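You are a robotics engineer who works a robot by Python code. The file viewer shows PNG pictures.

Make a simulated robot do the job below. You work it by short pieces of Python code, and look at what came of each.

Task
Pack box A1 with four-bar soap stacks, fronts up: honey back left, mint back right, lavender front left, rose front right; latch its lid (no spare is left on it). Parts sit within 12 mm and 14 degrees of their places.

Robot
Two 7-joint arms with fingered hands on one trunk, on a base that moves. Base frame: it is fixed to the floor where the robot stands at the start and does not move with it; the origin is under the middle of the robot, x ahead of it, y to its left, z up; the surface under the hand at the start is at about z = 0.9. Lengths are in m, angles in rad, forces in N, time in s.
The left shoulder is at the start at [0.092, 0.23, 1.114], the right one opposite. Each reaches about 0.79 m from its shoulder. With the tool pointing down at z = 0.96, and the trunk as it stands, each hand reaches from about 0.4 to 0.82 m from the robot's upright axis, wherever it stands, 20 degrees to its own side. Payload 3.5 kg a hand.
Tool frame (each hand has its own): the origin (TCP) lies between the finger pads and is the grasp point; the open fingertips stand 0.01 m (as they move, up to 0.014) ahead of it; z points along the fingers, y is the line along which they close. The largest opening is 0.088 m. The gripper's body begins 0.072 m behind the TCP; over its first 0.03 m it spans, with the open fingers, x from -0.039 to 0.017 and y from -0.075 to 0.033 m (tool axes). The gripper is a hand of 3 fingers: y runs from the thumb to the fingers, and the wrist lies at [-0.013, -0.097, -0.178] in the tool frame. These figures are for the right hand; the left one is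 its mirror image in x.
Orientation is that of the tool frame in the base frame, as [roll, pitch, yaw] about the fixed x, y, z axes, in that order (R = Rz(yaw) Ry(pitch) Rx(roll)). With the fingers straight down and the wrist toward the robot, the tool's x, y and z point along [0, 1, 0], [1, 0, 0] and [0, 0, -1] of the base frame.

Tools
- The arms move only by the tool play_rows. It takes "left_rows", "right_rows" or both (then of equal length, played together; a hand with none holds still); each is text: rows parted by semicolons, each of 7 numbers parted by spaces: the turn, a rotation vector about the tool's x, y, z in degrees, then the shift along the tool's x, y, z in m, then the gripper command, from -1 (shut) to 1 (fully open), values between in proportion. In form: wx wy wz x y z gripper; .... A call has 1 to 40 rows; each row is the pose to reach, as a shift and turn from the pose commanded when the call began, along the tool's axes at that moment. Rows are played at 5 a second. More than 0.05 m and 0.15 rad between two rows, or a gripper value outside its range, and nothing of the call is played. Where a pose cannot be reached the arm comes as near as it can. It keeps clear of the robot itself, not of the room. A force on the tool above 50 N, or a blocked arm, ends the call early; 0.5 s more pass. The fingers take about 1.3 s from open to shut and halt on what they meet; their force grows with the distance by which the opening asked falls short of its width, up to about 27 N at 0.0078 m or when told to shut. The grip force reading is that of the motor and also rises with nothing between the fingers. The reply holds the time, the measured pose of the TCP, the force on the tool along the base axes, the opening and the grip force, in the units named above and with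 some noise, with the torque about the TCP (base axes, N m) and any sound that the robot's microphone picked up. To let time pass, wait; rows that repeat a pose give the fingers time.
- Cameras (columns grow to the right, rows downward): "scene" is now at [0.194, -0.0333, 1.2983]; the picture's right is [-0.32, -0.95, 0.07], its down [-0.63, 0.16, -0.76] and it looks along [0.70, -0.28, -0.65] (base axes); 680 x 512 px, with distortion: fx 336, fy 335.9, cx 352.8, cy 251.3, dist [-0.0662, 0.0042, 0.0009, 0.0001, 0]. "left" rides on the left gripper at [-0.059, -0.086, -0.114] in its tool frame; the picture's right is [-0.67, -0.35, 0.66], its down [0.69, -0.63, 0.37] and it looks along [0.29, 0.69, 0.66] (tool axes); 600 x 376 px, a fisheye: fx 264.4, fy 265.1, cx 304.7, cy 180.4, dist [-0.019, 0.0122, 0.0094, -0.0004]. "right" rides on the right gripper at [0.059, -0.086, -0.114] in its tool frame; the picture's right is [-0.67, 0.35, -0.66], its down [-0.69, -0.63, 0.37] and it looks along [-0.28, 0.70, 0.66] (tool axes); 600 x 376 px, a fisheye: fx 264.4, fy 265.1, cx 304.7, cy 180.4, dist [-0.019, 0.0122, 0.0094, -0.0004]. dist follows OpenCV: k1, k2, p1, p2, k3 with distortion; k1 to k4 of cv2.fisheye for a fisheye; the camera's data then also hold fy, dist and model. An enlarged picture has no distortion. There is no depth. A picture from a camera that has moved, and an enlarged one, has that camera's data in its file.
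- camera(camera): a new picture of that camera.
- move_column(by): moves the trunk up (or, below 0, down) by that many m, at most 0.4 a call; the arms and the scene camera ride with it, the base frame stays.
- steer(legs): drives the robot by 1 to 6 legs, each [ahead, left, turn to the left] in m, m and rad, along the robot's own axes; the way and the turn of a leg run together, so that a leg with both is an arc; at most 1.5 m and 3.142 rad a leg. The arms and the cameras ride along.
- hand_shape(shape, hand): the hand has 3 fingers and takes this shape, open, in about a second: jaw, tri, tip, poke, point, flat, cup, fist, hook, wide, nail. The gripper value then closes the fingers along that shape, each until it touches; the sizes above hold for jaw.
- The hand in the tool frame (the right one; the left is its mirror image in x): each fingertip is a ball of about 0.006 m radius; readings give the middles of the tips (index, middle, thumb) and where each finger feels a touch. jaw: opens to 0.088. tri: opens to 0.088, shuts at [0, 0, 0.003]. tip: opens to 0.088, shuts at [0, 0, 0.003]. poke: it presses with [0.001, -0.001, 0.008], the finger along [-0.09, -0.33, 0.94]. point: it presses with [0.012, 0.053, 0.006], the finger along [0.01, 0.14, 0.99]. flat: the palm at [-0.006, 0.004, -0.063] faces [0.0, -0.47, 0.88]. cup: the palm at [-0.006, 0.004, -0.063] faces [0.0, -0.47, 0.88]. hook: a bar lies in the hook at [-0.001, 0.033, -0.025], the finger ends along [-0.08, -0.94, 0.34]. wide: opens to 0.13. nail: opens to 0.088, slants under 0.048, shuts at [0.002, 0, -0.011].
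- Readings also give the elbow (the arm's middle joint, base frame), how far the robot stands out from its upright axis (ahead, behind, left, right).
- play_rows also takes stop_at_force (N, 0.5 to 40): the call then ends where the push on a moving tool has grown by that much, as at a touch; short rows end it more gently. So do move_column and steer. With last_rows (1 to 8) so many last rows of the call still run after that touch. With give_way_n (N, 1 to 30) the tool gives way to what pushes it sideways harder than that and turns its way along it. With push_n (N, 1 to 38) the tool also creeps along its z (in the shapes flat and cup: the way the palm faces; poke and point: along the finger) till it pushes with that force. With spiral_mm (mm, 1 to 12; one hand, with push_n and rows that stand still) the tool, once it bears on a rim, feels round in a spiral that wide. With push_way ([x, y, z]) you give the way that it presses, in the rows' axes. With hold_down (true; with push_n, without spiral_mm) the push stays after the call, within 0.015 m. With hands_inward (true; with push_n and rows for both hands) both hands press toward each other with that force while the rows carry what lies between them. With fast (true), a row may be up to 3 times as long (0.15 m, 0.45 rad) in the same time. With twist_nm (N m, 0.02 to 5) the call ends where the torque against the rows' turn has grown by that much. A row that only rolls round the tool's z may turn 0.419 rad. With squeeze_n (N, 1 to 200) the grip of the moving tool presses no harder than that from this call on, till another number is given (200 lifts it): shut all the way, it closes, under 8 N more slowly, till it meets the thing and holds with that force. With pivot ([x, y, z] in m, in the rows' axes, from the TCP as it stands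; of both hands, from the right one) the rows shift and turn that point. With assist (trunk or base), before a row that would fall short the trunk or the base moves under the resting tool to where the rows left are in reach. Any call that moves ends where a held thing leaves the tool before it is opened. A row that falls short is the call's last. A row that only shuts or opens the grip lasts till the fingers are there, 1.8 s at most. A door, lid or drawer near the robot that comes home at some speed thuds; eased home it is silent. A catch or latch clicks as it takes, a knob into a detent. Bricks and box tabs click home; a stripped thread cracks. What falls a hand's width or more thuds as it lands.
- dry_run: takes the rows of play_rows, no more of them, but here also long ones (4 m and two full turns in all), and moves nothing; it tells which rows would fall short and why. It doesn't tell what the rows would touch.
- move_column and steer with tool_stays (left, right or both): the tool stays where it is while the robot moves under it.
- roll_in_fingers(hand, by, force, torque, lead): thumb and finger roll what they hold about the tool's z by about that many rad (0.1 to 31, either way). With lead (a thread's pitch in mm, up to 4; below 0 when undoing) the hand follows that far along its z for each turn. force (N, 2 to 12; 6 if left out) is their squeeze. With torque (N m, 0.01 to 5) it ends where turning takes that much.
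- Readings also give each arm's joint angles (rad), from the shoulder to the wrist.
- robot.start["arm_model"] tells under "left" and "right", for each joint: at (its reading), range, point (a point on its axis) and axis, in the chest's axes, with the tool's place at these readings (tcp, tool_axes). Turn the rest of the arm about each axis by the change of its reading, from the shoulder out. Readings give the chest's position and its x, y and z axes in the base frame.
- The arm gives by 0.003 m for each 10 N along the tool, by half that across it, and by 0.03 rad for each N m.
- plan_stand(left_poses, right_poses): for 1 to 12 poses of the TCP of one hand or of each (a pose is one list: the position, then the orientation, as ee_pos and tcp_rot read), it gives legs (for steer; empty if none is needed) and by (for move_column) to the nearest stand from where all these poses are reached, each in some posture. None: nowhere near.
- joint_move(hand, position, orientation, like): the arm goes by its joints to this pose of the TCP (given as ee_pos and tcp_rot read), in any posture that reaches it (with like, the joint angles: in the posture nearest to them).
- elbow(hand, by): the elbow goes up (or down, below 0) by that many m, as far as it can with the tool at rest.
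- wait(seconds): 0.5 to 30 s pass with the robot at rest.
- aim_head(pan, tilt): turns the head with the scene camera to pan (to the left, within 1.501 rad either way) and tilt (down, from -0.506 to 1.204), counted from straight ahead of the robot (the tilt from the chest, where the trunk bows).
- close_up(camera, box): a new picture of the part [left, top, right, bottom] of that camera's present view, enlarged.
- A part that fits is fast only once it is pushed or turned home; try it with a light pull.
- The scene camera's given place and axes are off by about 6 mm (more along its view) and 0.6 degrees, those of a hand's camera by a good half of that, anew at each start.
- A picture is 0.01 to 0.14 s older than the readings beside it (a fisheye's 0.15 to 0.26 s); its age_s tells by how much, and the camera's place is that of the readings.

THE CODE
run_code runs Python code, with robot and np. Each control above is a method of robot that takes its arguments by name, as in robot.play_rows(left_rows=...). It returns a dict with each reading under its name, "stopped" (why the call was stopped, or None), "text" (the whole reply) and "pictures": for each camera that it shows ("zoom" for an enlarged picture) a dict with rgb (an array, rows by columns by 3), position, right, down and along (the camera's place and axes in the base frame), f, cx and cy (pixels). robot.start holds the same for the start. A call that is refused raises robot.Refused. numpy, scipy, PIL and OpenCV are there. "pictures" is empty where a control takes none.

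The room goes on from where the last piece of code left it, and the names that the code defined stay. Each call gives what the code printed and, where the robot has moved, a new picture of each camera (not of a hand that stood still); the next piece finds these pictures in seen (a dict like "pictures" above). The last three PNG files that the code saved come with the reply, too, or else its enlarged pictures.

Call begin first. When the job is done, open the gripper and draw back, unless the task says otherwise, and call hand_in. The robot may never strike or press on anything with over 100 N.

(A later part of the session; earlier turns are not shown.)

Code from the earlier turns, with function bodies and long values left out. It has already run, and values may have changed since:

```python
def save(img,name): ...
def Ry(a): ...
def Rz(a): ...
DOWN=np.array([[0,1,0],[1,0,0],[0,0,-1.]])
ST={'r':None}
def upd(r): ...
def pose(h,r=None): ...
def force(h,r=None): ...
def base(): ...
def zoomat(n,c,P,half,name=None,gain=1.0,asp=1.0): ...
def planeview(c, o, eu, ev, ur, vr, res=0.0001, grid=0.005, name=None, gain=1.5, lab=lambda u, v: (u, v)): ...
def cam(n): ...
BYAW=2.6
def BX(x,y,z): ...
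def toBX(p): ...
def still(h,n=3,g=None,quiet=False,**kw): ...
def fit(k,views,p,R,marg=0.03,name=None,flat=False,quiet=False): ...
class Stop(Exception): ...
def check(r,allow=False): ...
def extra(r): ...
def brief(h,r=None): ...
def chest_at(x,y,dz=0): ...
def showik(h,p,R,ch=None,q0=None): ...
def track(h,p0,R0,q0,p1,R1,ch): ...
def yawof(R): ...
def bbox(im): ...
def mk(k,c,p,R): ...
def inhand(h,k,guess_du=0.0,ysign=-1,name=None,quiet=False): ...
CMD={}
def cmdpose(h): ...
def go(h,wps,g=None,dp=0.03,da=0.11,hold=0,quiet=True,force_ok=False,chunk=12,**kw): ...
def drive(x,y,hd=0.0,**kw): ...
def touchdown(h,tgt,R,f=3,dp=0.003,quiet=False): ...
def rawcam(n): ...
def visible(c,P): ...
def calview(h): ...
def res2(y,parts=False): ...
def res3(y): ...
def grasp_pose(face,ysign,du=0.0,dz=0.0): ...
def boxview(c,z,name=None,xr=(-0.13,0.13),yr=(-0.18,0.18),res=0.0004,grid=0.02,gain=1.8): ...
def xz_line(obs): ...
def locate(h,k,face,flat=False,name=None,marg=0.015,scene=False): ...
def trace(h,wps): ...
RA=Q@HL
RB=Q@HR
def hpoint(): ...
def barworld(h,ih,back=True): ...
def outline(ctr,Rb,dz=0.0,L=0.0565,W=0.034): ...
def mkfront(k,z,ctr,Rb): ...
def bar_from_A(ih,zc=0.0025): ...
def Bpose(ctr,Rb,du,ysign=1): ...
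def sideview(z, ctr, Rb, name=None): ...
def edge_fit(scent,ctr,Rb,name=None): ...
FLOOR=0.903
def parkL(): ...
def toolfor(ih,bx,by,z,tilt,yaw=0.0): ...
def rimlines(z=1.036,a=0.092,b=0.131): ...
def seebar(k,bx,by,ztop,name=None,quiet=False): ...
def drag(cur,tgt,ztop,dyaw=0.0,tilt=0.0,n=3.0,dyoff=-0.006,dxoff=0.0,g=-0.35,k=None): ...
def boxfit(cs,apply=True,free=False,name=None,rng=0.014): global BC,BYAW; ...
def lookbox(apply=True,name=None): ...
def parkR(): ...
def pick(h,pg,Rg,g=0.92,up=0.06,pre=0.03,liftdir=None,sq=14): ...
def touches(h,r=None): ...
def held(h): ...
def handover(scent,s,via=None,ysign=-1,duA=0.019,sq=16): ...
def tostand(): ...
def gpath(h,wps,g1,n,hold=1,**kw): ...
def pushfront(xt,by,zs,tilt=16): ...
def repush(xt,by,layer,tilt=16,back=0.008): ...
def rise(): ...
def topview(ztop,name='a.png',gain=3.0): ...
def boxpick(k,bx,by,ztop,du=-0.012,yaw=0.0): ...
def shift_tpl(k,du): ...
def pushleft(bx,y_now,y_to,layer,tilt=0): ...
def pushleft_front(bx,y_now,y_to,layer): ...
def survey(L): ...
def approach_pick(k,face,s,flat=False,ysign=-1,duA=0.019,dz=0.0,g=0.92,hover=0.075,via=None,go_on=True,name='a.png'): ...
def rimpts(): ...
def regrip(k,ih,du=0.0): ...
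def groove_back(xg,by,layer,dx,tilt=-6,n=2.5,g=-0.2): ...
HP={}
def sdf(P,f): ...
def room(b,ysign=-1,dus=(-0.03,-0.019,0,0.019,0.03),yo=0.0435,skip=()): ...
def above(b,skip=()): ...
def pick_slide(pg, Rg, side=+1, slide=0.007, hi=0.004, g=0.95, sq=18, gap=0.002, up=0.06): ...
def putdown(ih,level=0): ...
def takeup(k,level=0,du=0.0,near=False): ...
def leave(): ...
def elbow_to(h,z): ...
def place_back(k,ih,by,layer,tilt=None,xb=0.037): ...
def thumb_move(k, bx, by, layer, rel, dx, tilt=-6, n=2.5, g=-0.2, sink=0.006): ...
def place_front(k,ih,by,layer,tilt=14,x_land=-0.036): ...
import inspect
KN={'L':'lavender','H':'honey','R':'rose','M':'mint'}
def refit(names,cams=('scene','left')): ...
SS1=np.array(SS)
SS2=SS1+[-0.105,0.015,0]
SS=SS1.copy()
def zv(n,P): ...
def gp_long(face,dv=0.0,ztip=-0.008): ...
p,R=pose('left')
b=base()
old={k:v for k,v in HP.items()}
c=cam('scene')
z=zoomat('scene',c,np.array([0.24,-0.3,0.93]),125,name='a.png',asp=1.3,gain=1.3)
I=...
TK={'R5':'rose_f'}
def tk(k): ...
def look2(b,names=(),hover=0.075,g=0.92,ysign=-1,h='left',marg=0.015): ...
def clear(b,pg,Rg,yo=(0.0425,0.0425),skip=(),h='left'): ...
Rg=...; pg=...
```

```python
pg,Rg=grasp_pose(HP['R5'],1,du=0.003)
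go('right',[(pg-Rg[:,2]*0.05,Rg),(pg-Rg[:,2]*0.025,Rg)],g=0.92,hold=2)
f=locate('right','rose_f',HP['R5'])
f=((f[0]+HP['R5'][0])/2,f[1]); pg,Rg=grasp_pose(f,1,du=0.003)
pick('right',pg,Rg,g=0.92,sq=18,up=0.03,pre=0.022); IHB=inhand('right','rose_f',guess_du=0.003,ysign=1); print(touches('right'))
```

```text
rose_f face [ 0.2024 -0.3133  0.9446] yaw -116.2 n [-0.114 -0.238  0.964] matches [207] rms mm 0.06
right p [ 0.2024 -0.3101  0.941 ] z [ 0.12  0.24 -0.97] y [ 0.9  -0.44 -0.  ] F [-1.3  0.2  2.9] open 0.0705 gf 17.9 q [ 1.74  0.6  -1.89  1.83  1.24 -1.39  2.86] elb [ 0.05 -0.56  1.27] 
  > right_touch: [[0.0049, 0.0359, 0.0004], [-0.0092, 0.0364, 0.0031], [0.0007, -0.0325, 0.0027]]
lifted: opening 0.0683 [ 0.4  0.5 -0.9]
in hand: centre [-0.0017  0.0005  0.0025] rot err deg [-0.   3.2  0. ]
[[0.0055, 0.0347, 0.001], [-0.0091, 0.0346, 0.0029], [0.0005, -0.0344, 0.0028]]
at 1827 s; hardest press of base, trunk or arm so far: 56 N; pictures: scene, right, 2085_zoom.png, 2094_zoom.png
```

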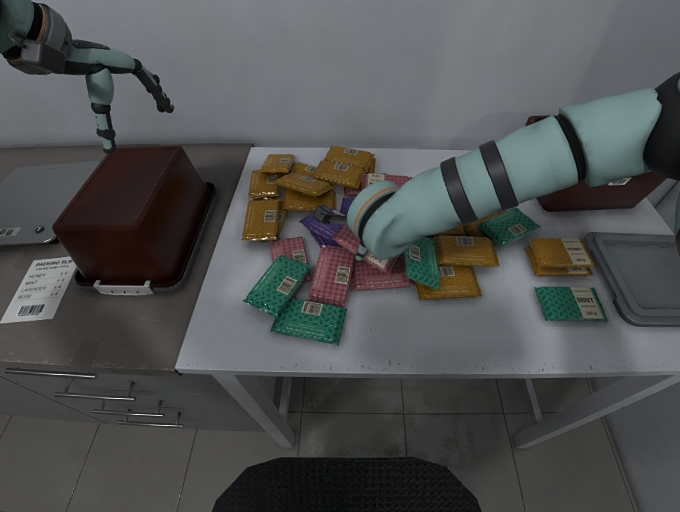

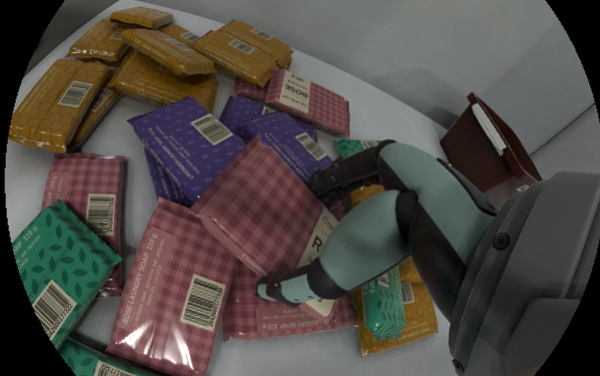

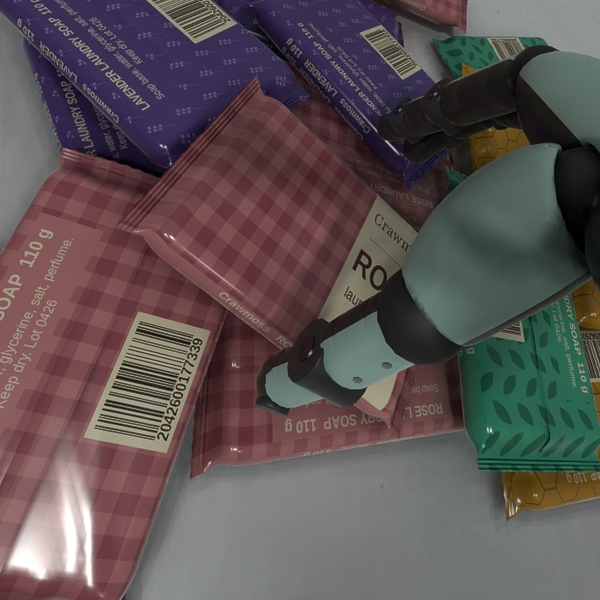

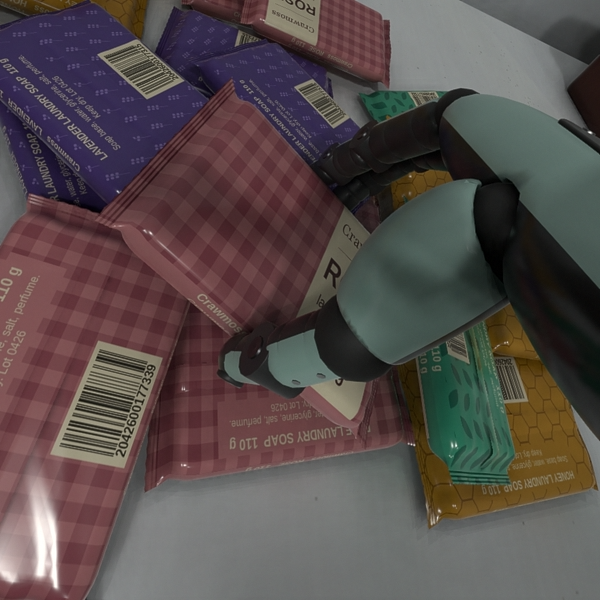

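```python
HP.pop('R5'); p,R=pose('right'); b=base()
go('right',[(p+[0,0,0.08],R),([b[0]+0.53,b[1]-0.14,1.13],DOWN)],dp=0.02,da=0.08); tostand()
go('right',[([SS[0]+0.05,SS[1]-0.06,1.13],DOWN)],hold=1)
IHB=inhand('right','rose_f',guess_du=0,ysign=1); print(touches('right'))
place_front('rose_f',IHB,-0.058,3); rise(); lookbox()
survey([('lavender',-0.04,0.056,2),('honey',0.038,0.056,2),('rose',-0.036,-0.06,3),('mint',0.034,-0.058,2)]); topview(FLOOR+0.04)
```

```text
base [-0.2368 -0.6349  0.0093] None [0.594, 0.249, 0.551, 0.464]
  > right_touch: [[0.0053, 0.0338, 0.0026], [-0.0088, 0.0358, 0.0031], [-0.0007, -0.033, 0.0022]]
in hand: centre [-0.0008 -0.0013  0.0047] rot err deg [ 0.2  1.5 -0.1]
[[0.0056, 0.0351, 0.0028], [-0.009, 0.0356, 0.0027], [-0.0006, -0.0331, 0.0039]]
x0 -0.0315 touchdown dz 0.0022 True err [0.0004 0.0001 0.0022]
open [None, None, None]
rose_f box xy [-0.032  -0.0589  0.9535] at nominal z [-0.0313 -0.0599] yaw -1.0 tilt [ 0.5 -1.8]
box shift [-0.0012  0.0011] yaw 0.14  n 105 nx+- 41 49 ny+- 15 0 med 0.22 mm
BC [ 0.4415 -0.8278  0.    ] BYAW 4.89
lavender_f box xy [-0.043   0.0554  0.9361] at nominal z [-0.0429  0.0556] yaw -1.1 tilt [0.2 0. ]
honey_f box xy [0.0364 0.0546 0.9396] at nominal z [0.0379 0.0557] yaw 0.0 tilt [0.2 0.5]
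rose_f box xy [-0.0327 -0.0595  0.9537] at nominal z [-0.0323 -0.0598] yaw -1.1 tilt [ 0.5 -1.9]
mint_f box xy [ 0.0327 -0.0612  0.936 ] at nominal z [ 0.033  -0.0613] yaw 0.3 tilt [-0.6  0.2]
at 1867 s; hardest press of base, trunk or arm so far: 56 N; pictures: scene, right, left, a.png
```

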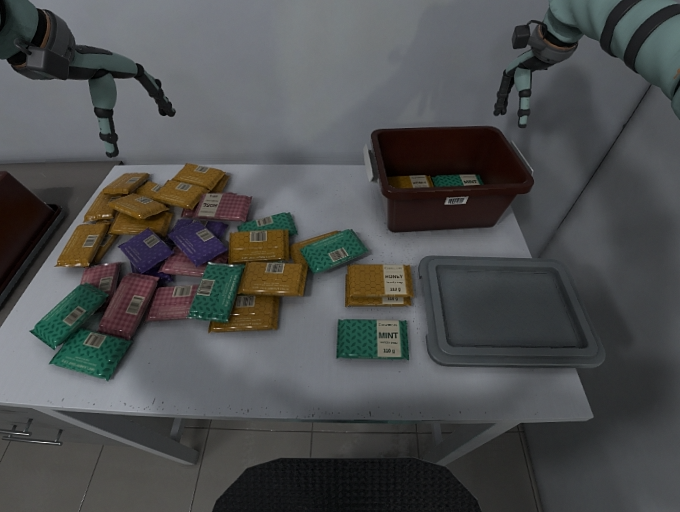

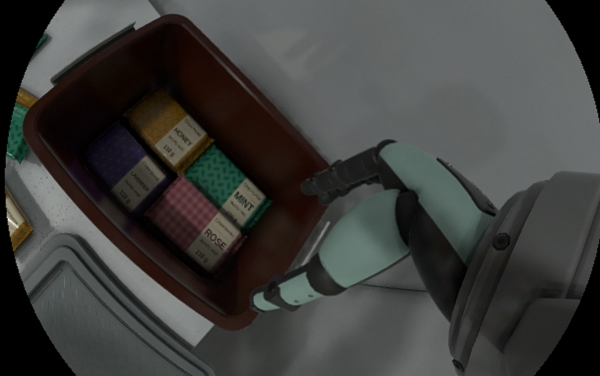

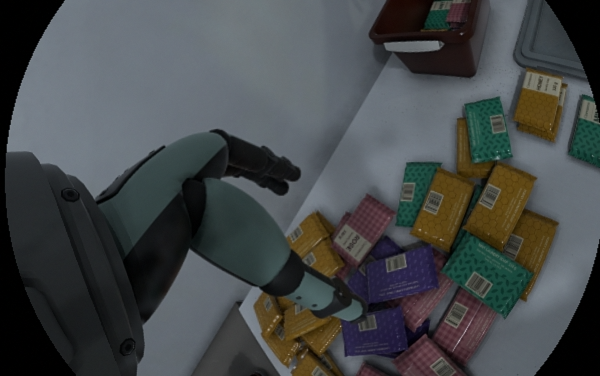

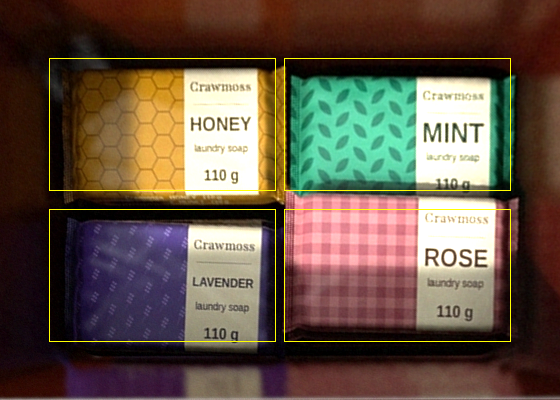

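```python
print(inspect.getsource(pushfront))
go('right',[(BX(0.02,-0.056,1.085),Rz(BYAW)@Ry(16)@DOWN)],g=0.3)
repush(-0.038,-0.059,3,back=0.014); rise(); lookbox()
survey([('rose',-0.036,-0.06,3),('mint',0.034,-0.058,2)]); topview(FLOOR+0.04)
```

```text
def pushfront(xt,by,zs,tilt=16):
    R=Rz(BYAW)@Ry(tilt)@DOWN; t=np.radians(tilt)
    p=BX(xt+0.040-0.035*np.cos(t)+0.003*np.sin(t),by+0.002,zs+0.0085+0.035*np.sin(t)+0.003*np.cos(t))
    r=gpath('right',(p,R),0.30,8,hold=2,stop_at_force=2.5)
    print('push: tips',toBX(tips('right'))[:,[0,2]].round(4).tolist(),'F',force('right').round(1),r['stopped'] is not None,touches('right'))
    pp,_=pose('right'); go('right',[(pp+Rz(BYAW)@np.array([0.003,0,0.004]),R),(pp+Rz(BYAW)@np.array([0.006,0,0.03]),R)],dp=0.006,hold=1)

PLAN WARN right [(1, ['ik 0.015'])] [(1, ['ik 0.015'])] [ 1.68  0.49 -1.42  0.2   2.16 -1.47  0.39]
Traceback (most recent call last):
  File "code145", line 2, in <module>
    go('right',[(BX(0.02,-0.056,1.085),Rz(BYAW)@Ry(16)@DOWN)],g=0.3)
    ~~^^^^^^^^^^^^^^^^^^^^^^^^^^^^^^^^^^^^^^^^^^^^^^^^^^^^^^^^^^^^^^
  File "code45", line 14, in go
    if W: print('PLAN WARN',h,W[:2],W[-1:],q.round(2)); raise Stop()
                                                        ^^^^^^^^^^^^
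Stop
at 1867 s; hardest press of base, trunk or arm so far: 56 N; pictures: none, as the robot has not moved
```

```python
go('right',[(BX(0.0,-0.056,1.07),Rz(BYAW)@Ry(8)@DOWN)],g=0.3)
repush(-0.038,-0.059,3,back=0.014); rise(); lookbox()
survey([('rose',-0.036,-0.06,3),('mint',0.034,-0.058,2)]); topview(FLOOR+0.04)
```

```text
push: tips [[0.0026, 0.9424], [0.0026, 0.944], [-0.064, 0.9629]] F [-0.4 -0.1  0.5] False [None, None, None]
box shift [ 0.0011 -0.0027] yaw 0.08  n 112 nx+- 47 50 ny+- 15 0 med 0.21 mm
BC [ 0.4428 -0.8304  0.    ] BYAW 4.97
rose_f box xy [-0.0398 -0.0592  0.9521] at nominal z [-0.0397 -0.0593] yaw -0.3 tilt [ 0.2 -1.3]
mint_f box xy [ 0.0325 -0.0603  0.9356] at nominal z [ 0.0327 -0.0603] yaw 0.1 tilt [-0.6  0.3]
at 1888 s; hardest press of base, trunk or arm so far: 56 N; pictures: scene, right, a.png
```

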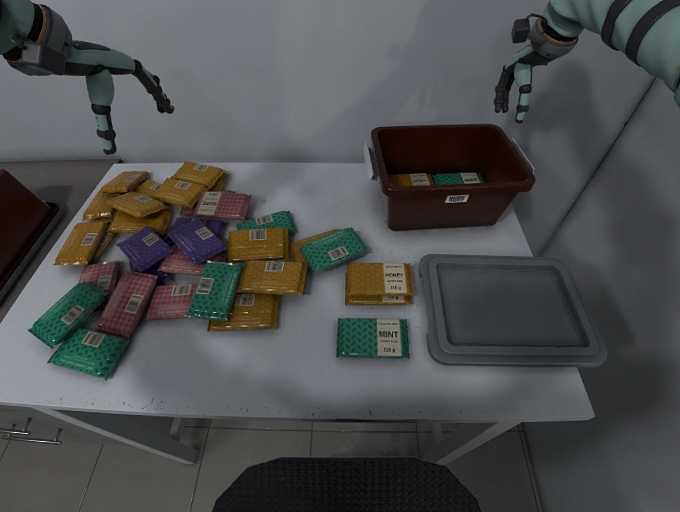

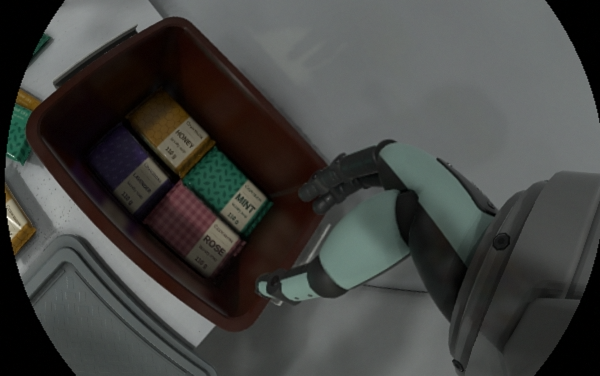

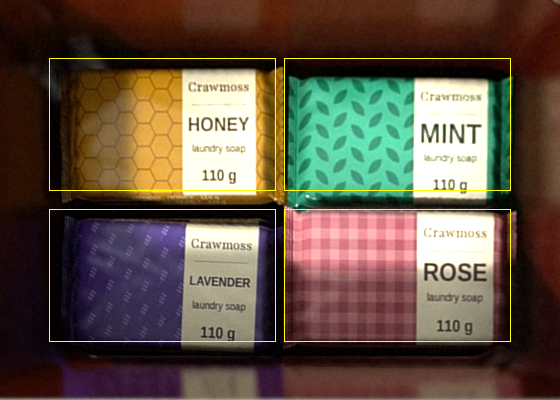

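```python
parkR(); drive(-0.345,-0.62); SS=SS2.copy()
try: IHB=takeup('mint_f',0)
finally: SS=SS1.copy()
b=base(); go('right',[([b[0]+0.52,b[1]-0.14,1.14],DOWN)]); tostand(); go('right',[([SS[0]+0.05,SS[1]-0.06,1.13],DOWN)],hold=1)
IHB=inhand('right','mint_f',guess_du=0,ysign=1); print(touches('right'))
place_back('mint_f',IHB,-0.058,3,xb=0.038); rise(); lookbox()
survey([('rose',-0.036,-0.06,3),('mint',0.034,-0.058,3)]); topview(FLOOR+0.048)
```

```text
base [-0.3421 -0.6218  0.0093] None [0.611, 0.251, 0.553, 0.506]
in hand: centre [ 0.0002 -0.0008  0.0032] rot err deg [-0.7  0.3  0.1]
base [-0.2371 -0.6312  0.0053] None [0.585, 0.252, 0.553, 0.471]
  > right_touch: [[0.0052, 0.0342, 0.0041], [-0.0094, 0.0339, 0.004], [-0.0009, -0.0349, 0.0032]]
in hand: centre [-0.0001 -0.0021  0.0019] rot err deg [ 0.2  0.8 -0.5]
[[0.0047, 0.0338, 0.0045], [-0.0086, 0.0338, 0.0029], [-0.0001, -0.0355, 0.0027]]
x0 0.0351 dz 0.0004 False err [0.0001 0.0013 0.0004]
open [[0.0731, -0.0525, 0.9713], [0.074, -0.066, 0.9724], [-0.0078, -0.0547, 0.958]] [None, [-0.0092, 0.0547, -0.007], [0.0047, -0.0476, 0.0095]]
mint_f box xy [ 0.0345 -0.0544  0.9525] at nominal z [ 0.0356 -0.0551] yaw -1.0 tilt [0.  0.1]
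box shift [0.0002 0.0032] yaw -0.10  n 93 nx+- 33 47 ny+- 13 0 med 0.11 mm
BC [ 0.4427 -0.8272  0.    ] BYAW 4.87
rose_f box xy [-0.0432 -0.0595  0.953 ] at nominal z [-0.043  -0.0597] yaw 0.8 tilt [ 0.3 -1.8]
mint_f box xy [ 0.036  -0.0567  0.952 ] at nominal z [ 0.0364 -0.0568] yaw -1.0 tilt [-0.3  0.5]
at 1938 s; hardest press of base, trunk or arm so far: 56 N; pictures: scene, right, left, a.png
```

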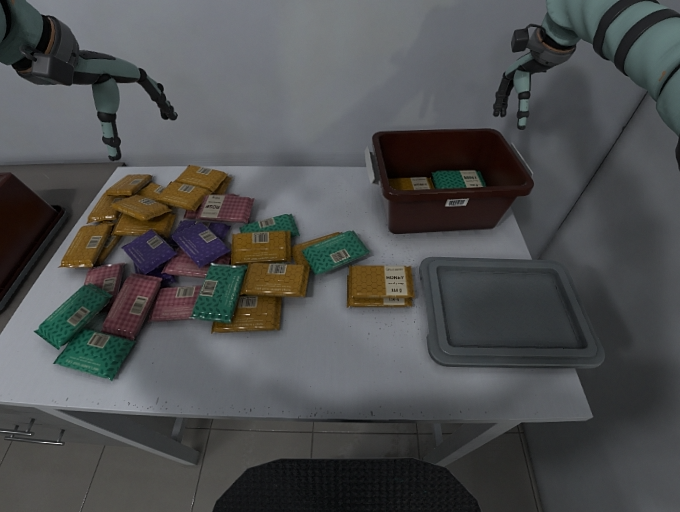

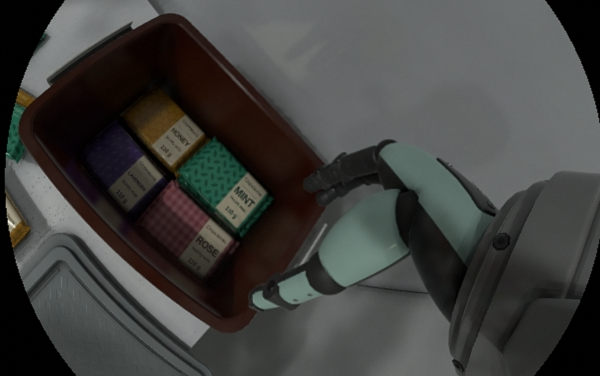

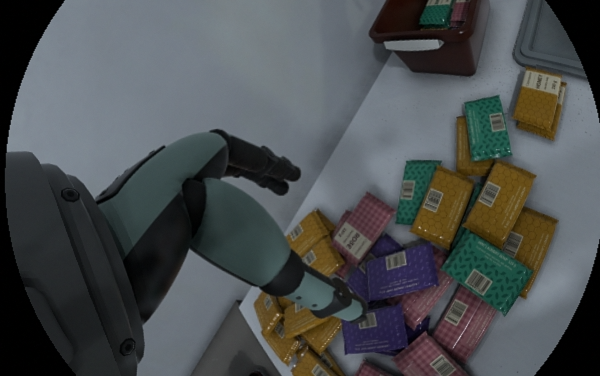

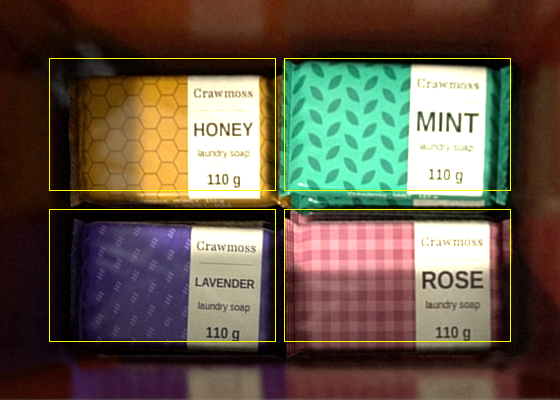

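```python
def pinchz(ih,ysign=1):
    n=ih[1][:,2]; c=ih[0]; return c[2]+(n[0]*c[0]+n[1]*c[1])/n[2], np.degrees(np.arctan2(-n[0],-n[2]))
def handover(scent,s,via=None,ysign=-1,duA=0.019,sq=18):
    H=hpoint(); upd(robot.aim_head(pan=0.0,tilt=0.55))
    go('right',[(H+[0,-0.13,0],RB)],g=1.0)
    p,R=pose('left'); go('left',[([p[0],p[1],max(p[2],1.07)],R)]+(via or [])+[(H,RA)],hold=2)
    if not held('left'): brief('left'); extra(ST['r']); raise Stop()
    ih=inhand('left',scent+'_b',guess_du=s*duA,ysign=ysign)
    ctr,Rb=bar_from_A(ih); e=edge_fit(scent,ctr,Rb,'e.png'); ctr=e[0]
    duB=s*(0.036-abs(ih[0][0]))
    pB,RBg=Bpose(ctr,Rb,duB,ysign=-ysign)
    go('right',[(pB-RBg[:,2]*0.06,RBg),(pB-RBg[:,2]*0.025,RBg)],hold=1)
    r=go('right',[(pB,RBg)],dp=0.005,stop_at_force=3)
    if r['stopped']: brief('right'); extra(r); raise Stop()
    for i in range(3):
        still('right',1,quiet=True); ib=inhand('right',scent+'_f',guess_du=duB,ysign=-ysign,quiet=True); z,a=pinchz(ib)
        p,R=pose('right'); er=RBg.T@(p-pB); zm=0.003-er[2]; zz=0.65*z+0.35*zm
        print('B open: pinch z cam %.4f model %.4f tilt %.1f y %.4f'%(z,zm,a,ib[0][1]))
        if abs(zz-0.0027)<0.0011: break
        CMD.clear(); go('right',[(p+R[:,2]*np.clip(zz-0.0027,-0.004,0.004),RBg)],hold=1)
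    r=still('right',3,g=-1,squeeze_n=sq,quiet=True); check(r)
    if not held('right'): brief('right'); extra(r); raise Stop()
    ib=inhand('right',scent+'_f',guess_du=duB,ysign=-ysign,quiet=True); z,a=pinchz(ib); print('both hold: z %.4f tilt %.1f'%(z,a),touches('right'))
    if abs(z-0.003)>0.0027: raise Stop()
    still('left',4,g=1.0,quiet=True)
    p,R=pose('left'); go('left',[(p-R[:,2]*0.03,R)],dp=0.008); go('left',[(p-R[:,2]*0.12,R)])
    ihb=inhand('right',scent+'_f',guess_du=duB,ysign=-ysign); print('pinch z %.4f tilt %.1f'%pinchz(ihb),touches('right'))
    if not held('right'): raise Stop()
    parkL(); b=base(); go('right',[([b[0]+0.55,b[1]-0.17,1.20],Rz(BYAW)@DOWN)],dp=0.02,da=0.08)
    return ihb
parkR(); drive(-0.28,-0.39); upd(robot.aim_head(pan=0.0,tilt=0.8)); elbow_to('left',1.25)
f=look2('L4',names=('L3',)); brief('left')
for du in (-0.028,-0.019,0.0,0.019,0.028):
    pg,Rg=grasp_pose(HP['L4'],-1,du=du); print(du,clear('L4',pg,Rg))
```

```text
base [-0.2799 -0.3991  0.0103] None [0.613, 0.254, 0.554, 0.505]
L4 lavender_b face [ 0.3063 -0.3366  0.9381] yaw 46.0 n [ 0.11  -0.124  0.986] matches [685, 332] rms mm 0.04
L3 lavender_b face [ 0.2858 -0.2361  0.9388] yaw 48.1 n [0.045 0.109 0.993] matches [714, 180] rms mm 0.05
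left p [ 0.2855 -0.3744  1.0103] z [-0.11  0.12 -0.99] y [ 0.7  -0.7  -0.16] F [-0.4  0.3  0.6] open 0.0844 gf 0.0 q [ 1.21  0.42 -0.75  1.3   1.51 -1.65  0.6 ] elb [ 0.05 -0.12  1.14] 
-0.028 [(1.8, 'H10'), (11.6, 'H10'), (24.8, 'L3')]
-0.019 [(7.2, 'H10'), (19.5, 'H10'), (16.2, 'L3')]
0.0 [(23.4, 'H10'), (36.8, 'H10'), (0.1, 'L3')]
0.019 [(41.1, 'H10'), (55.1, 'H10'), (-0.9, 'L3')]
0.028 [(49.7, 'H10'), (54.2, 'H8'), (-0.6, 'L3')]
at 1957 s; hardest press of base, trunk or arm so far: 56 N; pictures: scene, right, left, a.png, b.png, c.png
```

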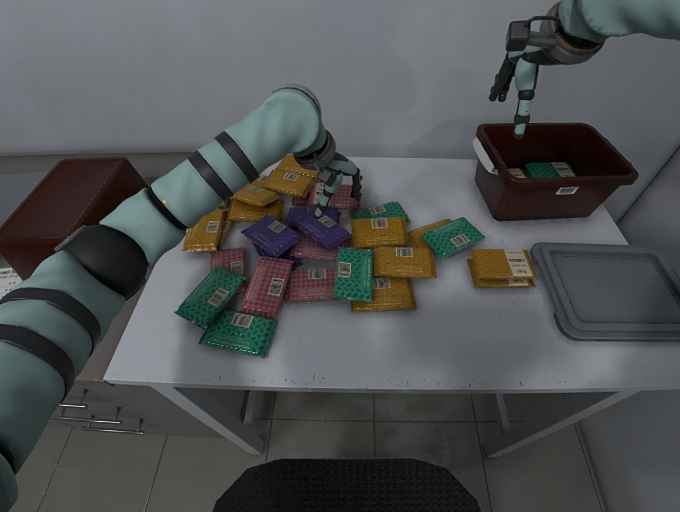

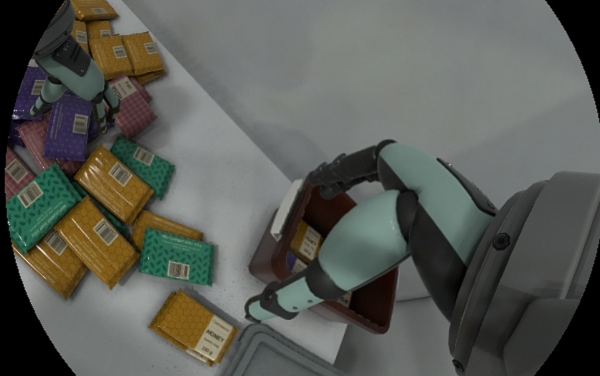

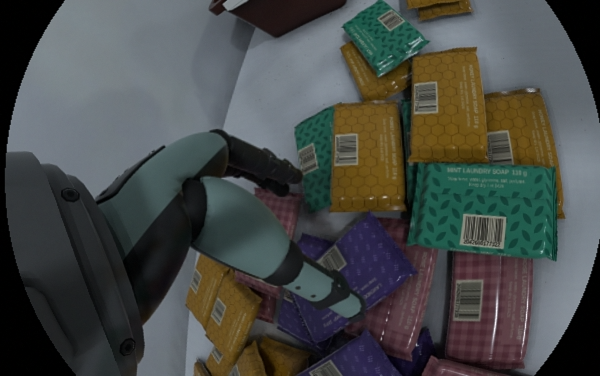

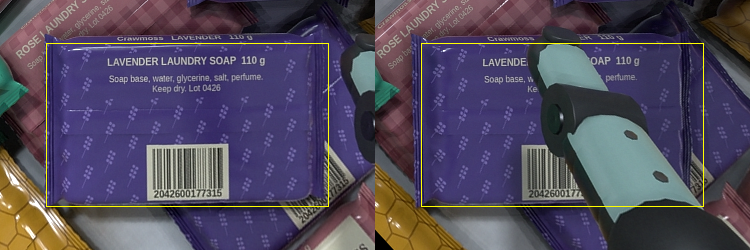

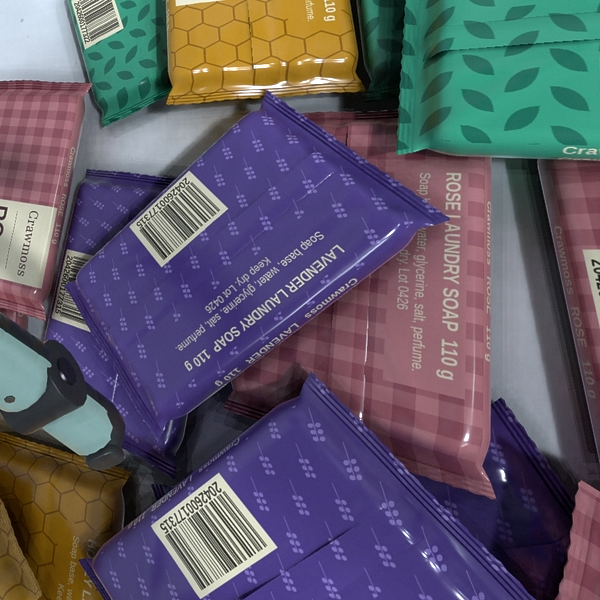

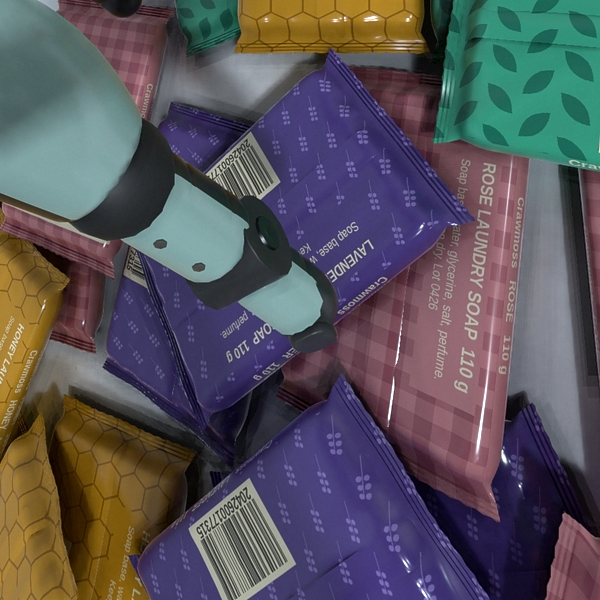

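```python
def closepick(b,du,h='left',ysign=-1,g=0.9,up=0.06,dz=0.0,w=0.5):
    pg,Rg=grasp_pose(HP[b],ysign,du=du)
    go(h,[(pg-Rg[:,2]*0.055,Rg),(pg-Rg[:,2]*0.028,Rg)],g=g,hold=2)
    f=locate(h,tk(b),HP[b])
    if f is None or np.linalg.norm(f[0]-HP[b][0])>0.008: raise Stop()
    f=(w*f[0]+(1-w)*HP[b][0],f[1]); pg,Rg=grasp_pose(f,ysign,du=du,dz=dz)
    pick(h,pg,Rg,g=g,sq=18,up=up,pre=0.022)
closepick('L4',-0.019)
IHB=handover('lavender',-1); HP.pop('L4')
```

```text
lavender_b face [ 0.3052 -0.3349  0.9389] yaw 46.0 n [ 0.114 -0.124  0.986] matches [297] rms mm 0.04
left p [ 0.2918 -0.3473  0.9337] z [-0.11  0.12 -0.99] y [ 0.71 -0.69 -0.16] F [-0.4 -0.2  0.4] open 0.0715 gf 17.8 q [ 1.08  0.41 -0.77  1.23  1.38 -1.48  0.45] elb [ 0.03 -0.11  1.1 ] 
  > left_touch: [[-0.0049, 0.0337, 0.0015], [0.0111, 0.0335, 0.0036], [0.0002, -0.0347, 0.0029]]
lifted: opening 0.0716 [ 0.2 -0.2 -1.1]
in hand: centre [0.0202 0.0008 0.0042] rot err deg [ 0.8 -0.4  0.4]
edge fit [ 0.0045 -0.0078] 58
B open: pinch z cam 0.0025 model 0.0025 tilt -0.1 y -0.0030
both hold: z 0.0014 tilt -1.6 [[0.0052, 0.0351, 0.0039], [-0.0091, 0.0355, 0.0032], [0.0007, -0.034, 0.0033]]
in hand: centre [ 0.0143 -0.0011  0.0016] rot err deg [-0.2 -1.  -0.8]
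pinch z 0.0013 tilt -1.0 [[0.0052, 0.0364, 0.0035], [-0.0092, 0.0357, 0.0032], [0.0006, -0.0328, 0.0022]]
at 2010 s; hardest press of base, trunk or arm so far: 56 N; pictures: scene, right, left, e.png
```

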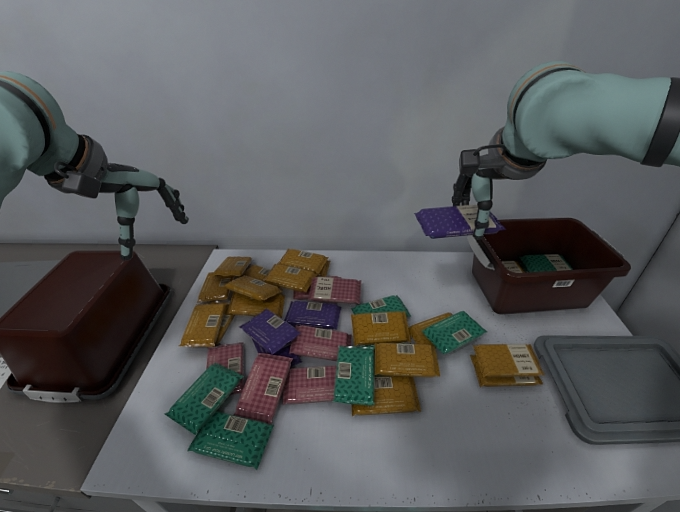

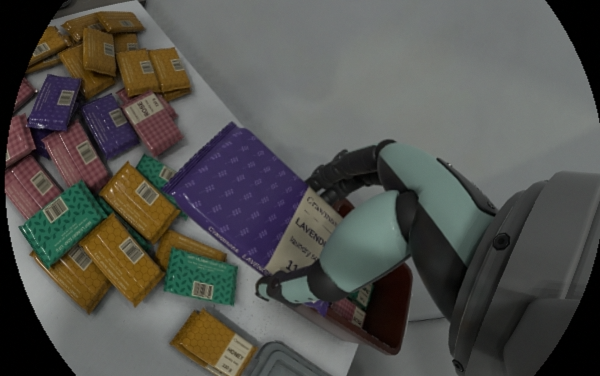

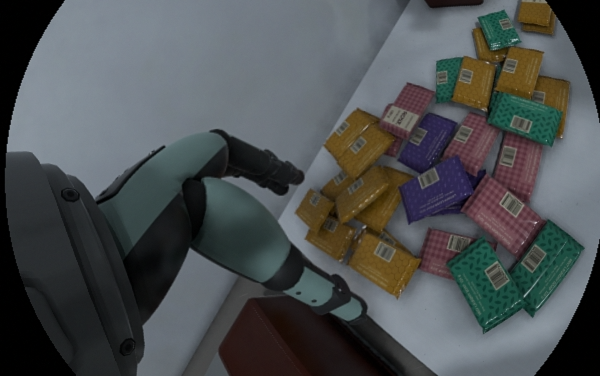

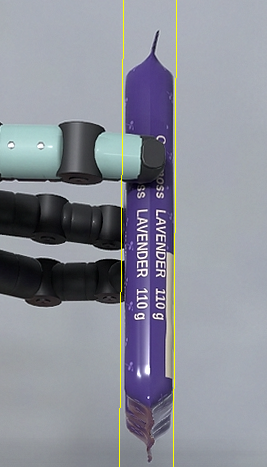

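```python
def regrip2(k,ih):
    global SS
    drive(-0.345,-0.62); SS=SS2.copy()
    try: putdown(ih,0); ih=takeup(k,0,near=True)
    finally: SS=SS1.copy()
    b=base(); go('right',[([b[0]+0.52,b[1]-0.14,1.14],DOWN)]); tostand(); go('right',[([SS[0]+0.05,SS[1]-0.06,1.13],DOWN)],hold=1)
    ih=inhand('right',k,guess_du=0,ysign=1); print(touches('right')); return ih
IHB=regrip2('lavender_f',IHB)
place_front('lavender_f',IHB,0.058,3,x_land=-0.038); rise(); lookbox()
survey([('lavender',-0.035,0.057,3),('honey',0.038,0.056,2),('rose',-0.04,-0.06,3),('mint',0.034,-0.058,3)]); topview(FLOOR+0.048)
```

```text
base [-0.3434 -0.6224  0.0043] None [0.608, 0.258, 0.531, 0.491]
  > right_touch: [[0.0041, 0.0367, 0.0037], [-0.0096, 0.0362, 0.0027], [-0.0005, -0.0335, 0.0022]]
in hand: centre [-0.0029  0.002   0.0014] rot err deg [-0.5  2.2  0.1]
base [-0.2308 -0.6349  0.0063] None [0.582, 0.253, 0.539, 0.466]
  > right_touch: [[0.0055, 0.0369, 0.0028], [-0.009, 0.0378, 0.0037], [0.0, -0.0323, 0.0034]]
in hand: centre [-0.0028 -0.0009  0.0024] rot err deg [-0.6  2.2  0. ]
[[0.0048, 0.0365, 0.0036], [-0.009, 0.0368, 0.0031], [-0.0002, -0.0316, 0.0032]]
x0 -0.0334 touchdown dz -0.0030 False err [ 0.0004  0.0015 -0.003 ]
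open [[0.004, 0.0499, 0.0068], [-0.0062, 0.0458, 0.0081], None]
lavender_f box xy [-0.0361  0.0599  0.9555] at nominal z [-0.0348  0.058 ] yaw 0.6 tilt [-0.  0.]
box shift [-0.0005  0.0005] yaw -0.22  n 103 nx+- 40 49 ny+- 14 0 med 0.43 mm
BC [ 0.4422 -0.8267  0.    ] BYAW 4.65
lavender_f box xy [-0.0352  0.0601  0.953 ] at nominal z [-0.0349  0.0606] yaw 0.9 tilt [0.3 0.4]
honey_f box xy [0.0405 0.0524 0.9403] at nominal z [0.0424 0.0537] yaw 0.9 tilt [-0.1  0.7]
rose_f box xy [-0.0431 -0.061   0.954 ] at nominal z [-0.0428 -0.0613] yaw 1.1 tilt [-0.1 -1.5]
mint_f box xy [ 0.036  -0.0578  0.9539] at nominal z [ 0.037  -0.0581] yaw -0.7 tilt [-0.2  0.5]
at 2044 s; hardest press of base, trunk or arm so far: 56 N; pictures: scene, right, left, a.png
```

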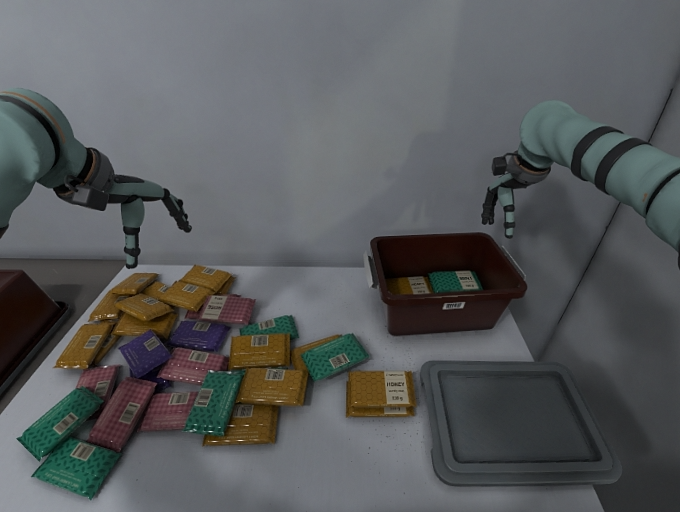

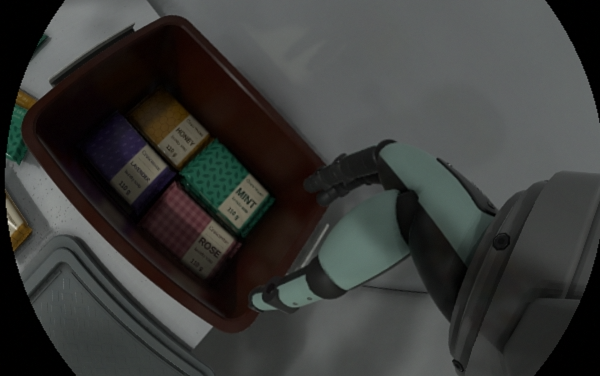

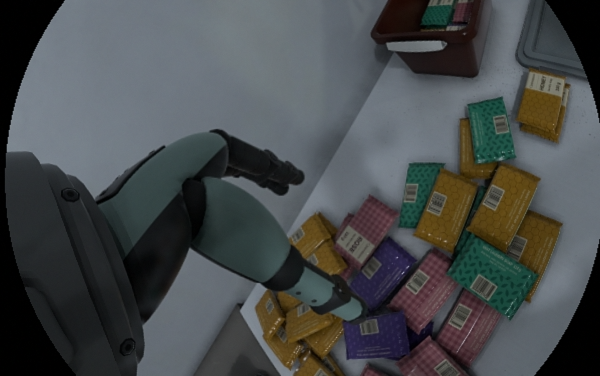

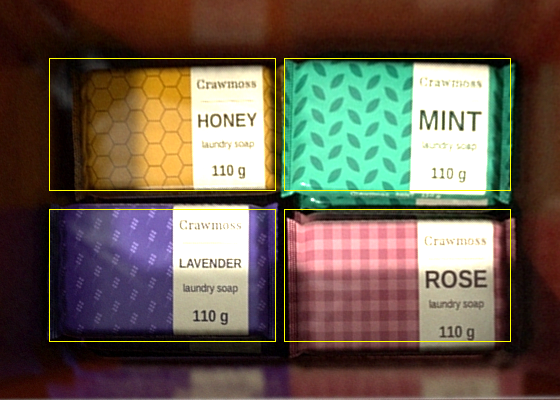

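```python
go('right',[([SS[0]+0.06,SS[1]-0.06,1.13],DOWN)],g=0.9)
IHB=takeup('honey_f',1)
place_back('honey_f',IHB,0.058,3,xb=0.038); rise(); lookbox()
survey([('lavender',-0.035,0.057,3),('honey',0.036,0.057,3),('rose',-0.04,-0.06,3),('mint',0.034,-0.058,3)]); topview(FLOOR+0.048)
```

```text
in hand: centre [ 0.0008 -0.0011  0.001 ] rot err deg [-0.  -0.8 -0.1]
x0 0.0351 dz -0.0011 False err [ 0.0003 -0.0001 -0.0011]
open [[0.0738, 0.0624, 0.9724], [0.0743, 0.0486, 0.9731], [-0.0097, 0.0566, 0.9594]] [None, None, None]
honey_f box xy [0.0391 0.056  0.9503] at nominal z [0.0385 0.0563] yaw -0.3 tilt [-0.1  0.3]
box shift [ 0.0003 -0.0038] yaw -0.14  n 111 nx+- 49 49 ny+- 13 0 med 0.40 mm
BC [ 0.4428 -0.8305  0.    ] BYAW 4.51
lavender_f box xy [-0.036   0.0619  0.951 ] at nominal z [-0.036   0.0619] yaw -1.2 tilt [0.4 0.3]
honey_f box xy [0.0394 0.0586 0.954 ] at nominal z [0.0405 0.0593] yaw -0.7 tilt [0.2 0.4]
rose_f box xy [-0.0432 -0.0581  0.9518] at nominal z [-0.0431 -0.0582] yaw 0.5 tilt [ 0.6 -1.5]
mint_f box xy [ 0.0362 -0.0562  0.9503] at nominal z [ 0.036  -0.0561] yaw -0.8 tilt [-0.3  0.9]
at 2070 s; hardest press of base, trunk or arm so far: 56 N; pictures: scene, a.png
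```

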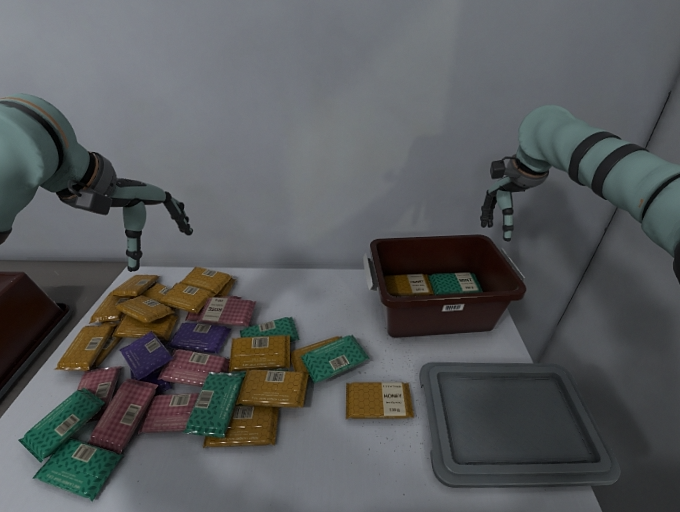

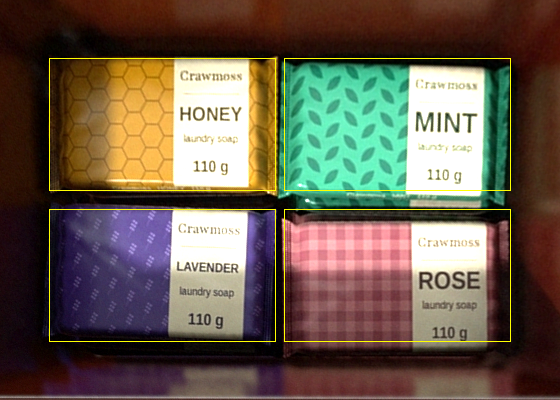

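```python
ims=[]
def camover(bx,by,z=1.19,tilt=15):
    R=Rz(BYAW)@Ry(tilt)@DOWN; p=BX(bx,by,z)-R@np.array([0.059,-0.086,-0.114]); go('right',[(p,R)],hold=2); return cam('right')
c=camover(-0.092,0.10,1.19,20); print(toBX(c['position']),toBX(pose('right')[0]))
z=zoomat('right',c,BX(-0.06,0.03,0.935),90)
I=planeview(z,BX(0,0,FLOOR+0.024),-Rz(BYAW)[:,1],Rz(BYAW)[:,0],(-0.14,0.10),(-0.10,0.0),res=0.00025,grid=0.01,gain=5); I.save('a.png')
save(np.clip(z['rgb']*4.0,0,255),'b.png')
```

```text
[-0.0895  0.1036  1.1946] [-0.0475  0.0428  1.0534]
at 2072 s; hardest press of base, trunk or arm so far: 56 N; pictures: scene, right, a.png, b.png
```

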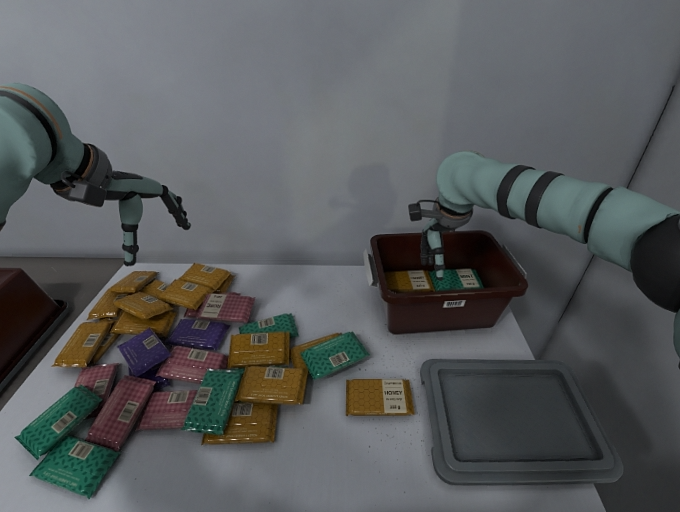

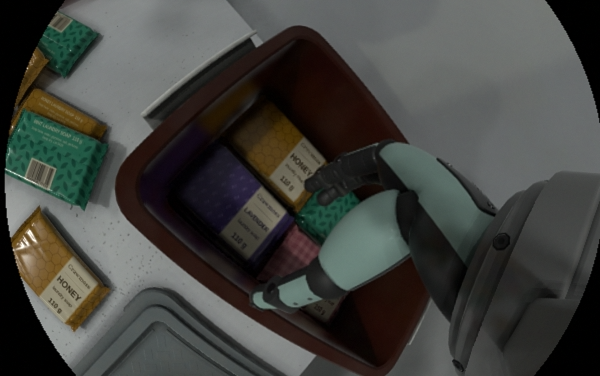

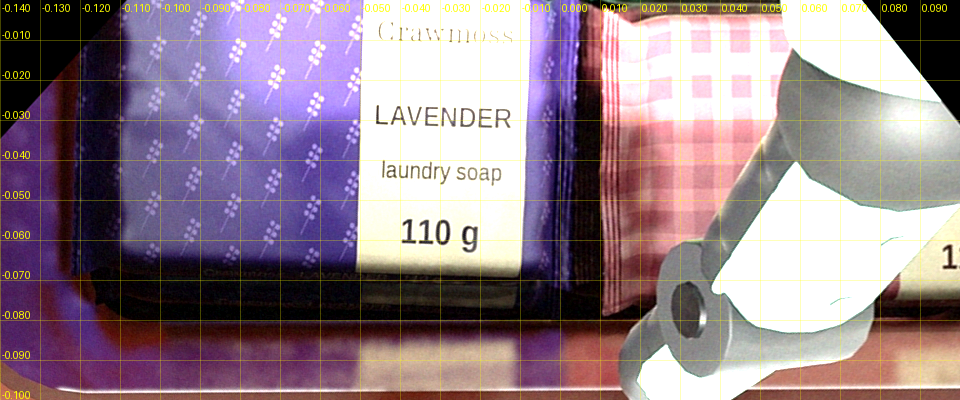

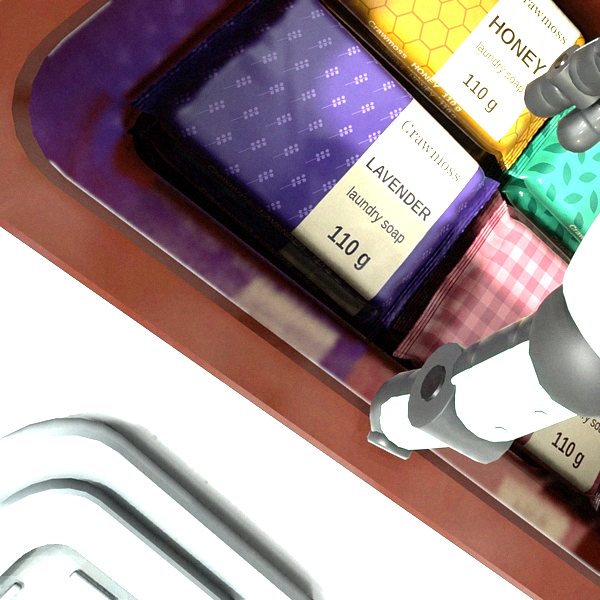

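```python
p,R=pose('right'); go('right',[(p+[0,0,0.06],R)]); parkR(); drive(-0.30,-0.33); upd(robot.aim_head(pan=0.0,tilt=0.8)); elbow_to('left',1.25)
HP['R7']=(np.array([0.255,-0.335,0.925]),Rz(87)); HP['L6']=(np.array([0.325,-0.315,0.917]),Rz(88))
f=look2('L3',names=('R7','L6','R3','R4'),marg=0.02); brief('left')
for du in (-0.019,0.0,0.019):
    pg,Rg=grasp_pose(HP['L3'],-1,du=du); print(du,clear('L3',pg,Rg))
```

```text
base [-0.3032 -0.3345  0.0103] None [0.615, 0.257, 0.539, 0.507]
L3 lavender_b face [ 0.2829 -0.2317  0.942 ] yaw 46.7 n [0.072 0.151 0.986] matches [714, 323] rms mm 0.10
R7 rose_b face [ 0.2614 -0.3395  0.9278] yaw 86.8 n [-0.001 -0.189  0.982] matches [441, 538] rms mm 0.11
L6 lavender_b face [ 0.3443 -0.3126  0.9193] yaw 82.5 n [ 0.017 -0.006  1.   ] matches [658, 653] rms mm 0.11
R3 rose_b face [ 0.1666 -0.2447  0.9298] yaw -11.4 n [-0.2    0.014  0.98 ] matches [257, 315] rms mm 0.07
R4 rose_b face [ 0.1782 -0.3351  0.9193] yaw 95.3 n [ 0.001 -0.01   1.   ] matches [261, 507] rms mm 0.08
left p [ 0.2609 -0.2593  1.0166] z [-0.04 -0.11 -0.99] y [ 0.75 -0.66  0.04] F [-0.8  0.3 -0.7] open 0.0811 gf 0.1 q [ 1.02  0.62 -0.67  1.5   1.51 -1.4   0.52] elb [-0.01  0.02  1.12] 
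-0.019 [(1.8, 'R7'), (13.8, 'R7'), (5.3, 'R3')]
0.0 [(12.8, 'L6'), (8.8, 'L6'), (23.0, 'R3')]
0.019 [(8.6, 'L6'), (12.7, 'L6'), (41.5, 'R3')]
at 2083 s; hardest press of base, trunk or arm so far: 56 N; pictures: scene, right, left, a.png, b.png, c.png
```

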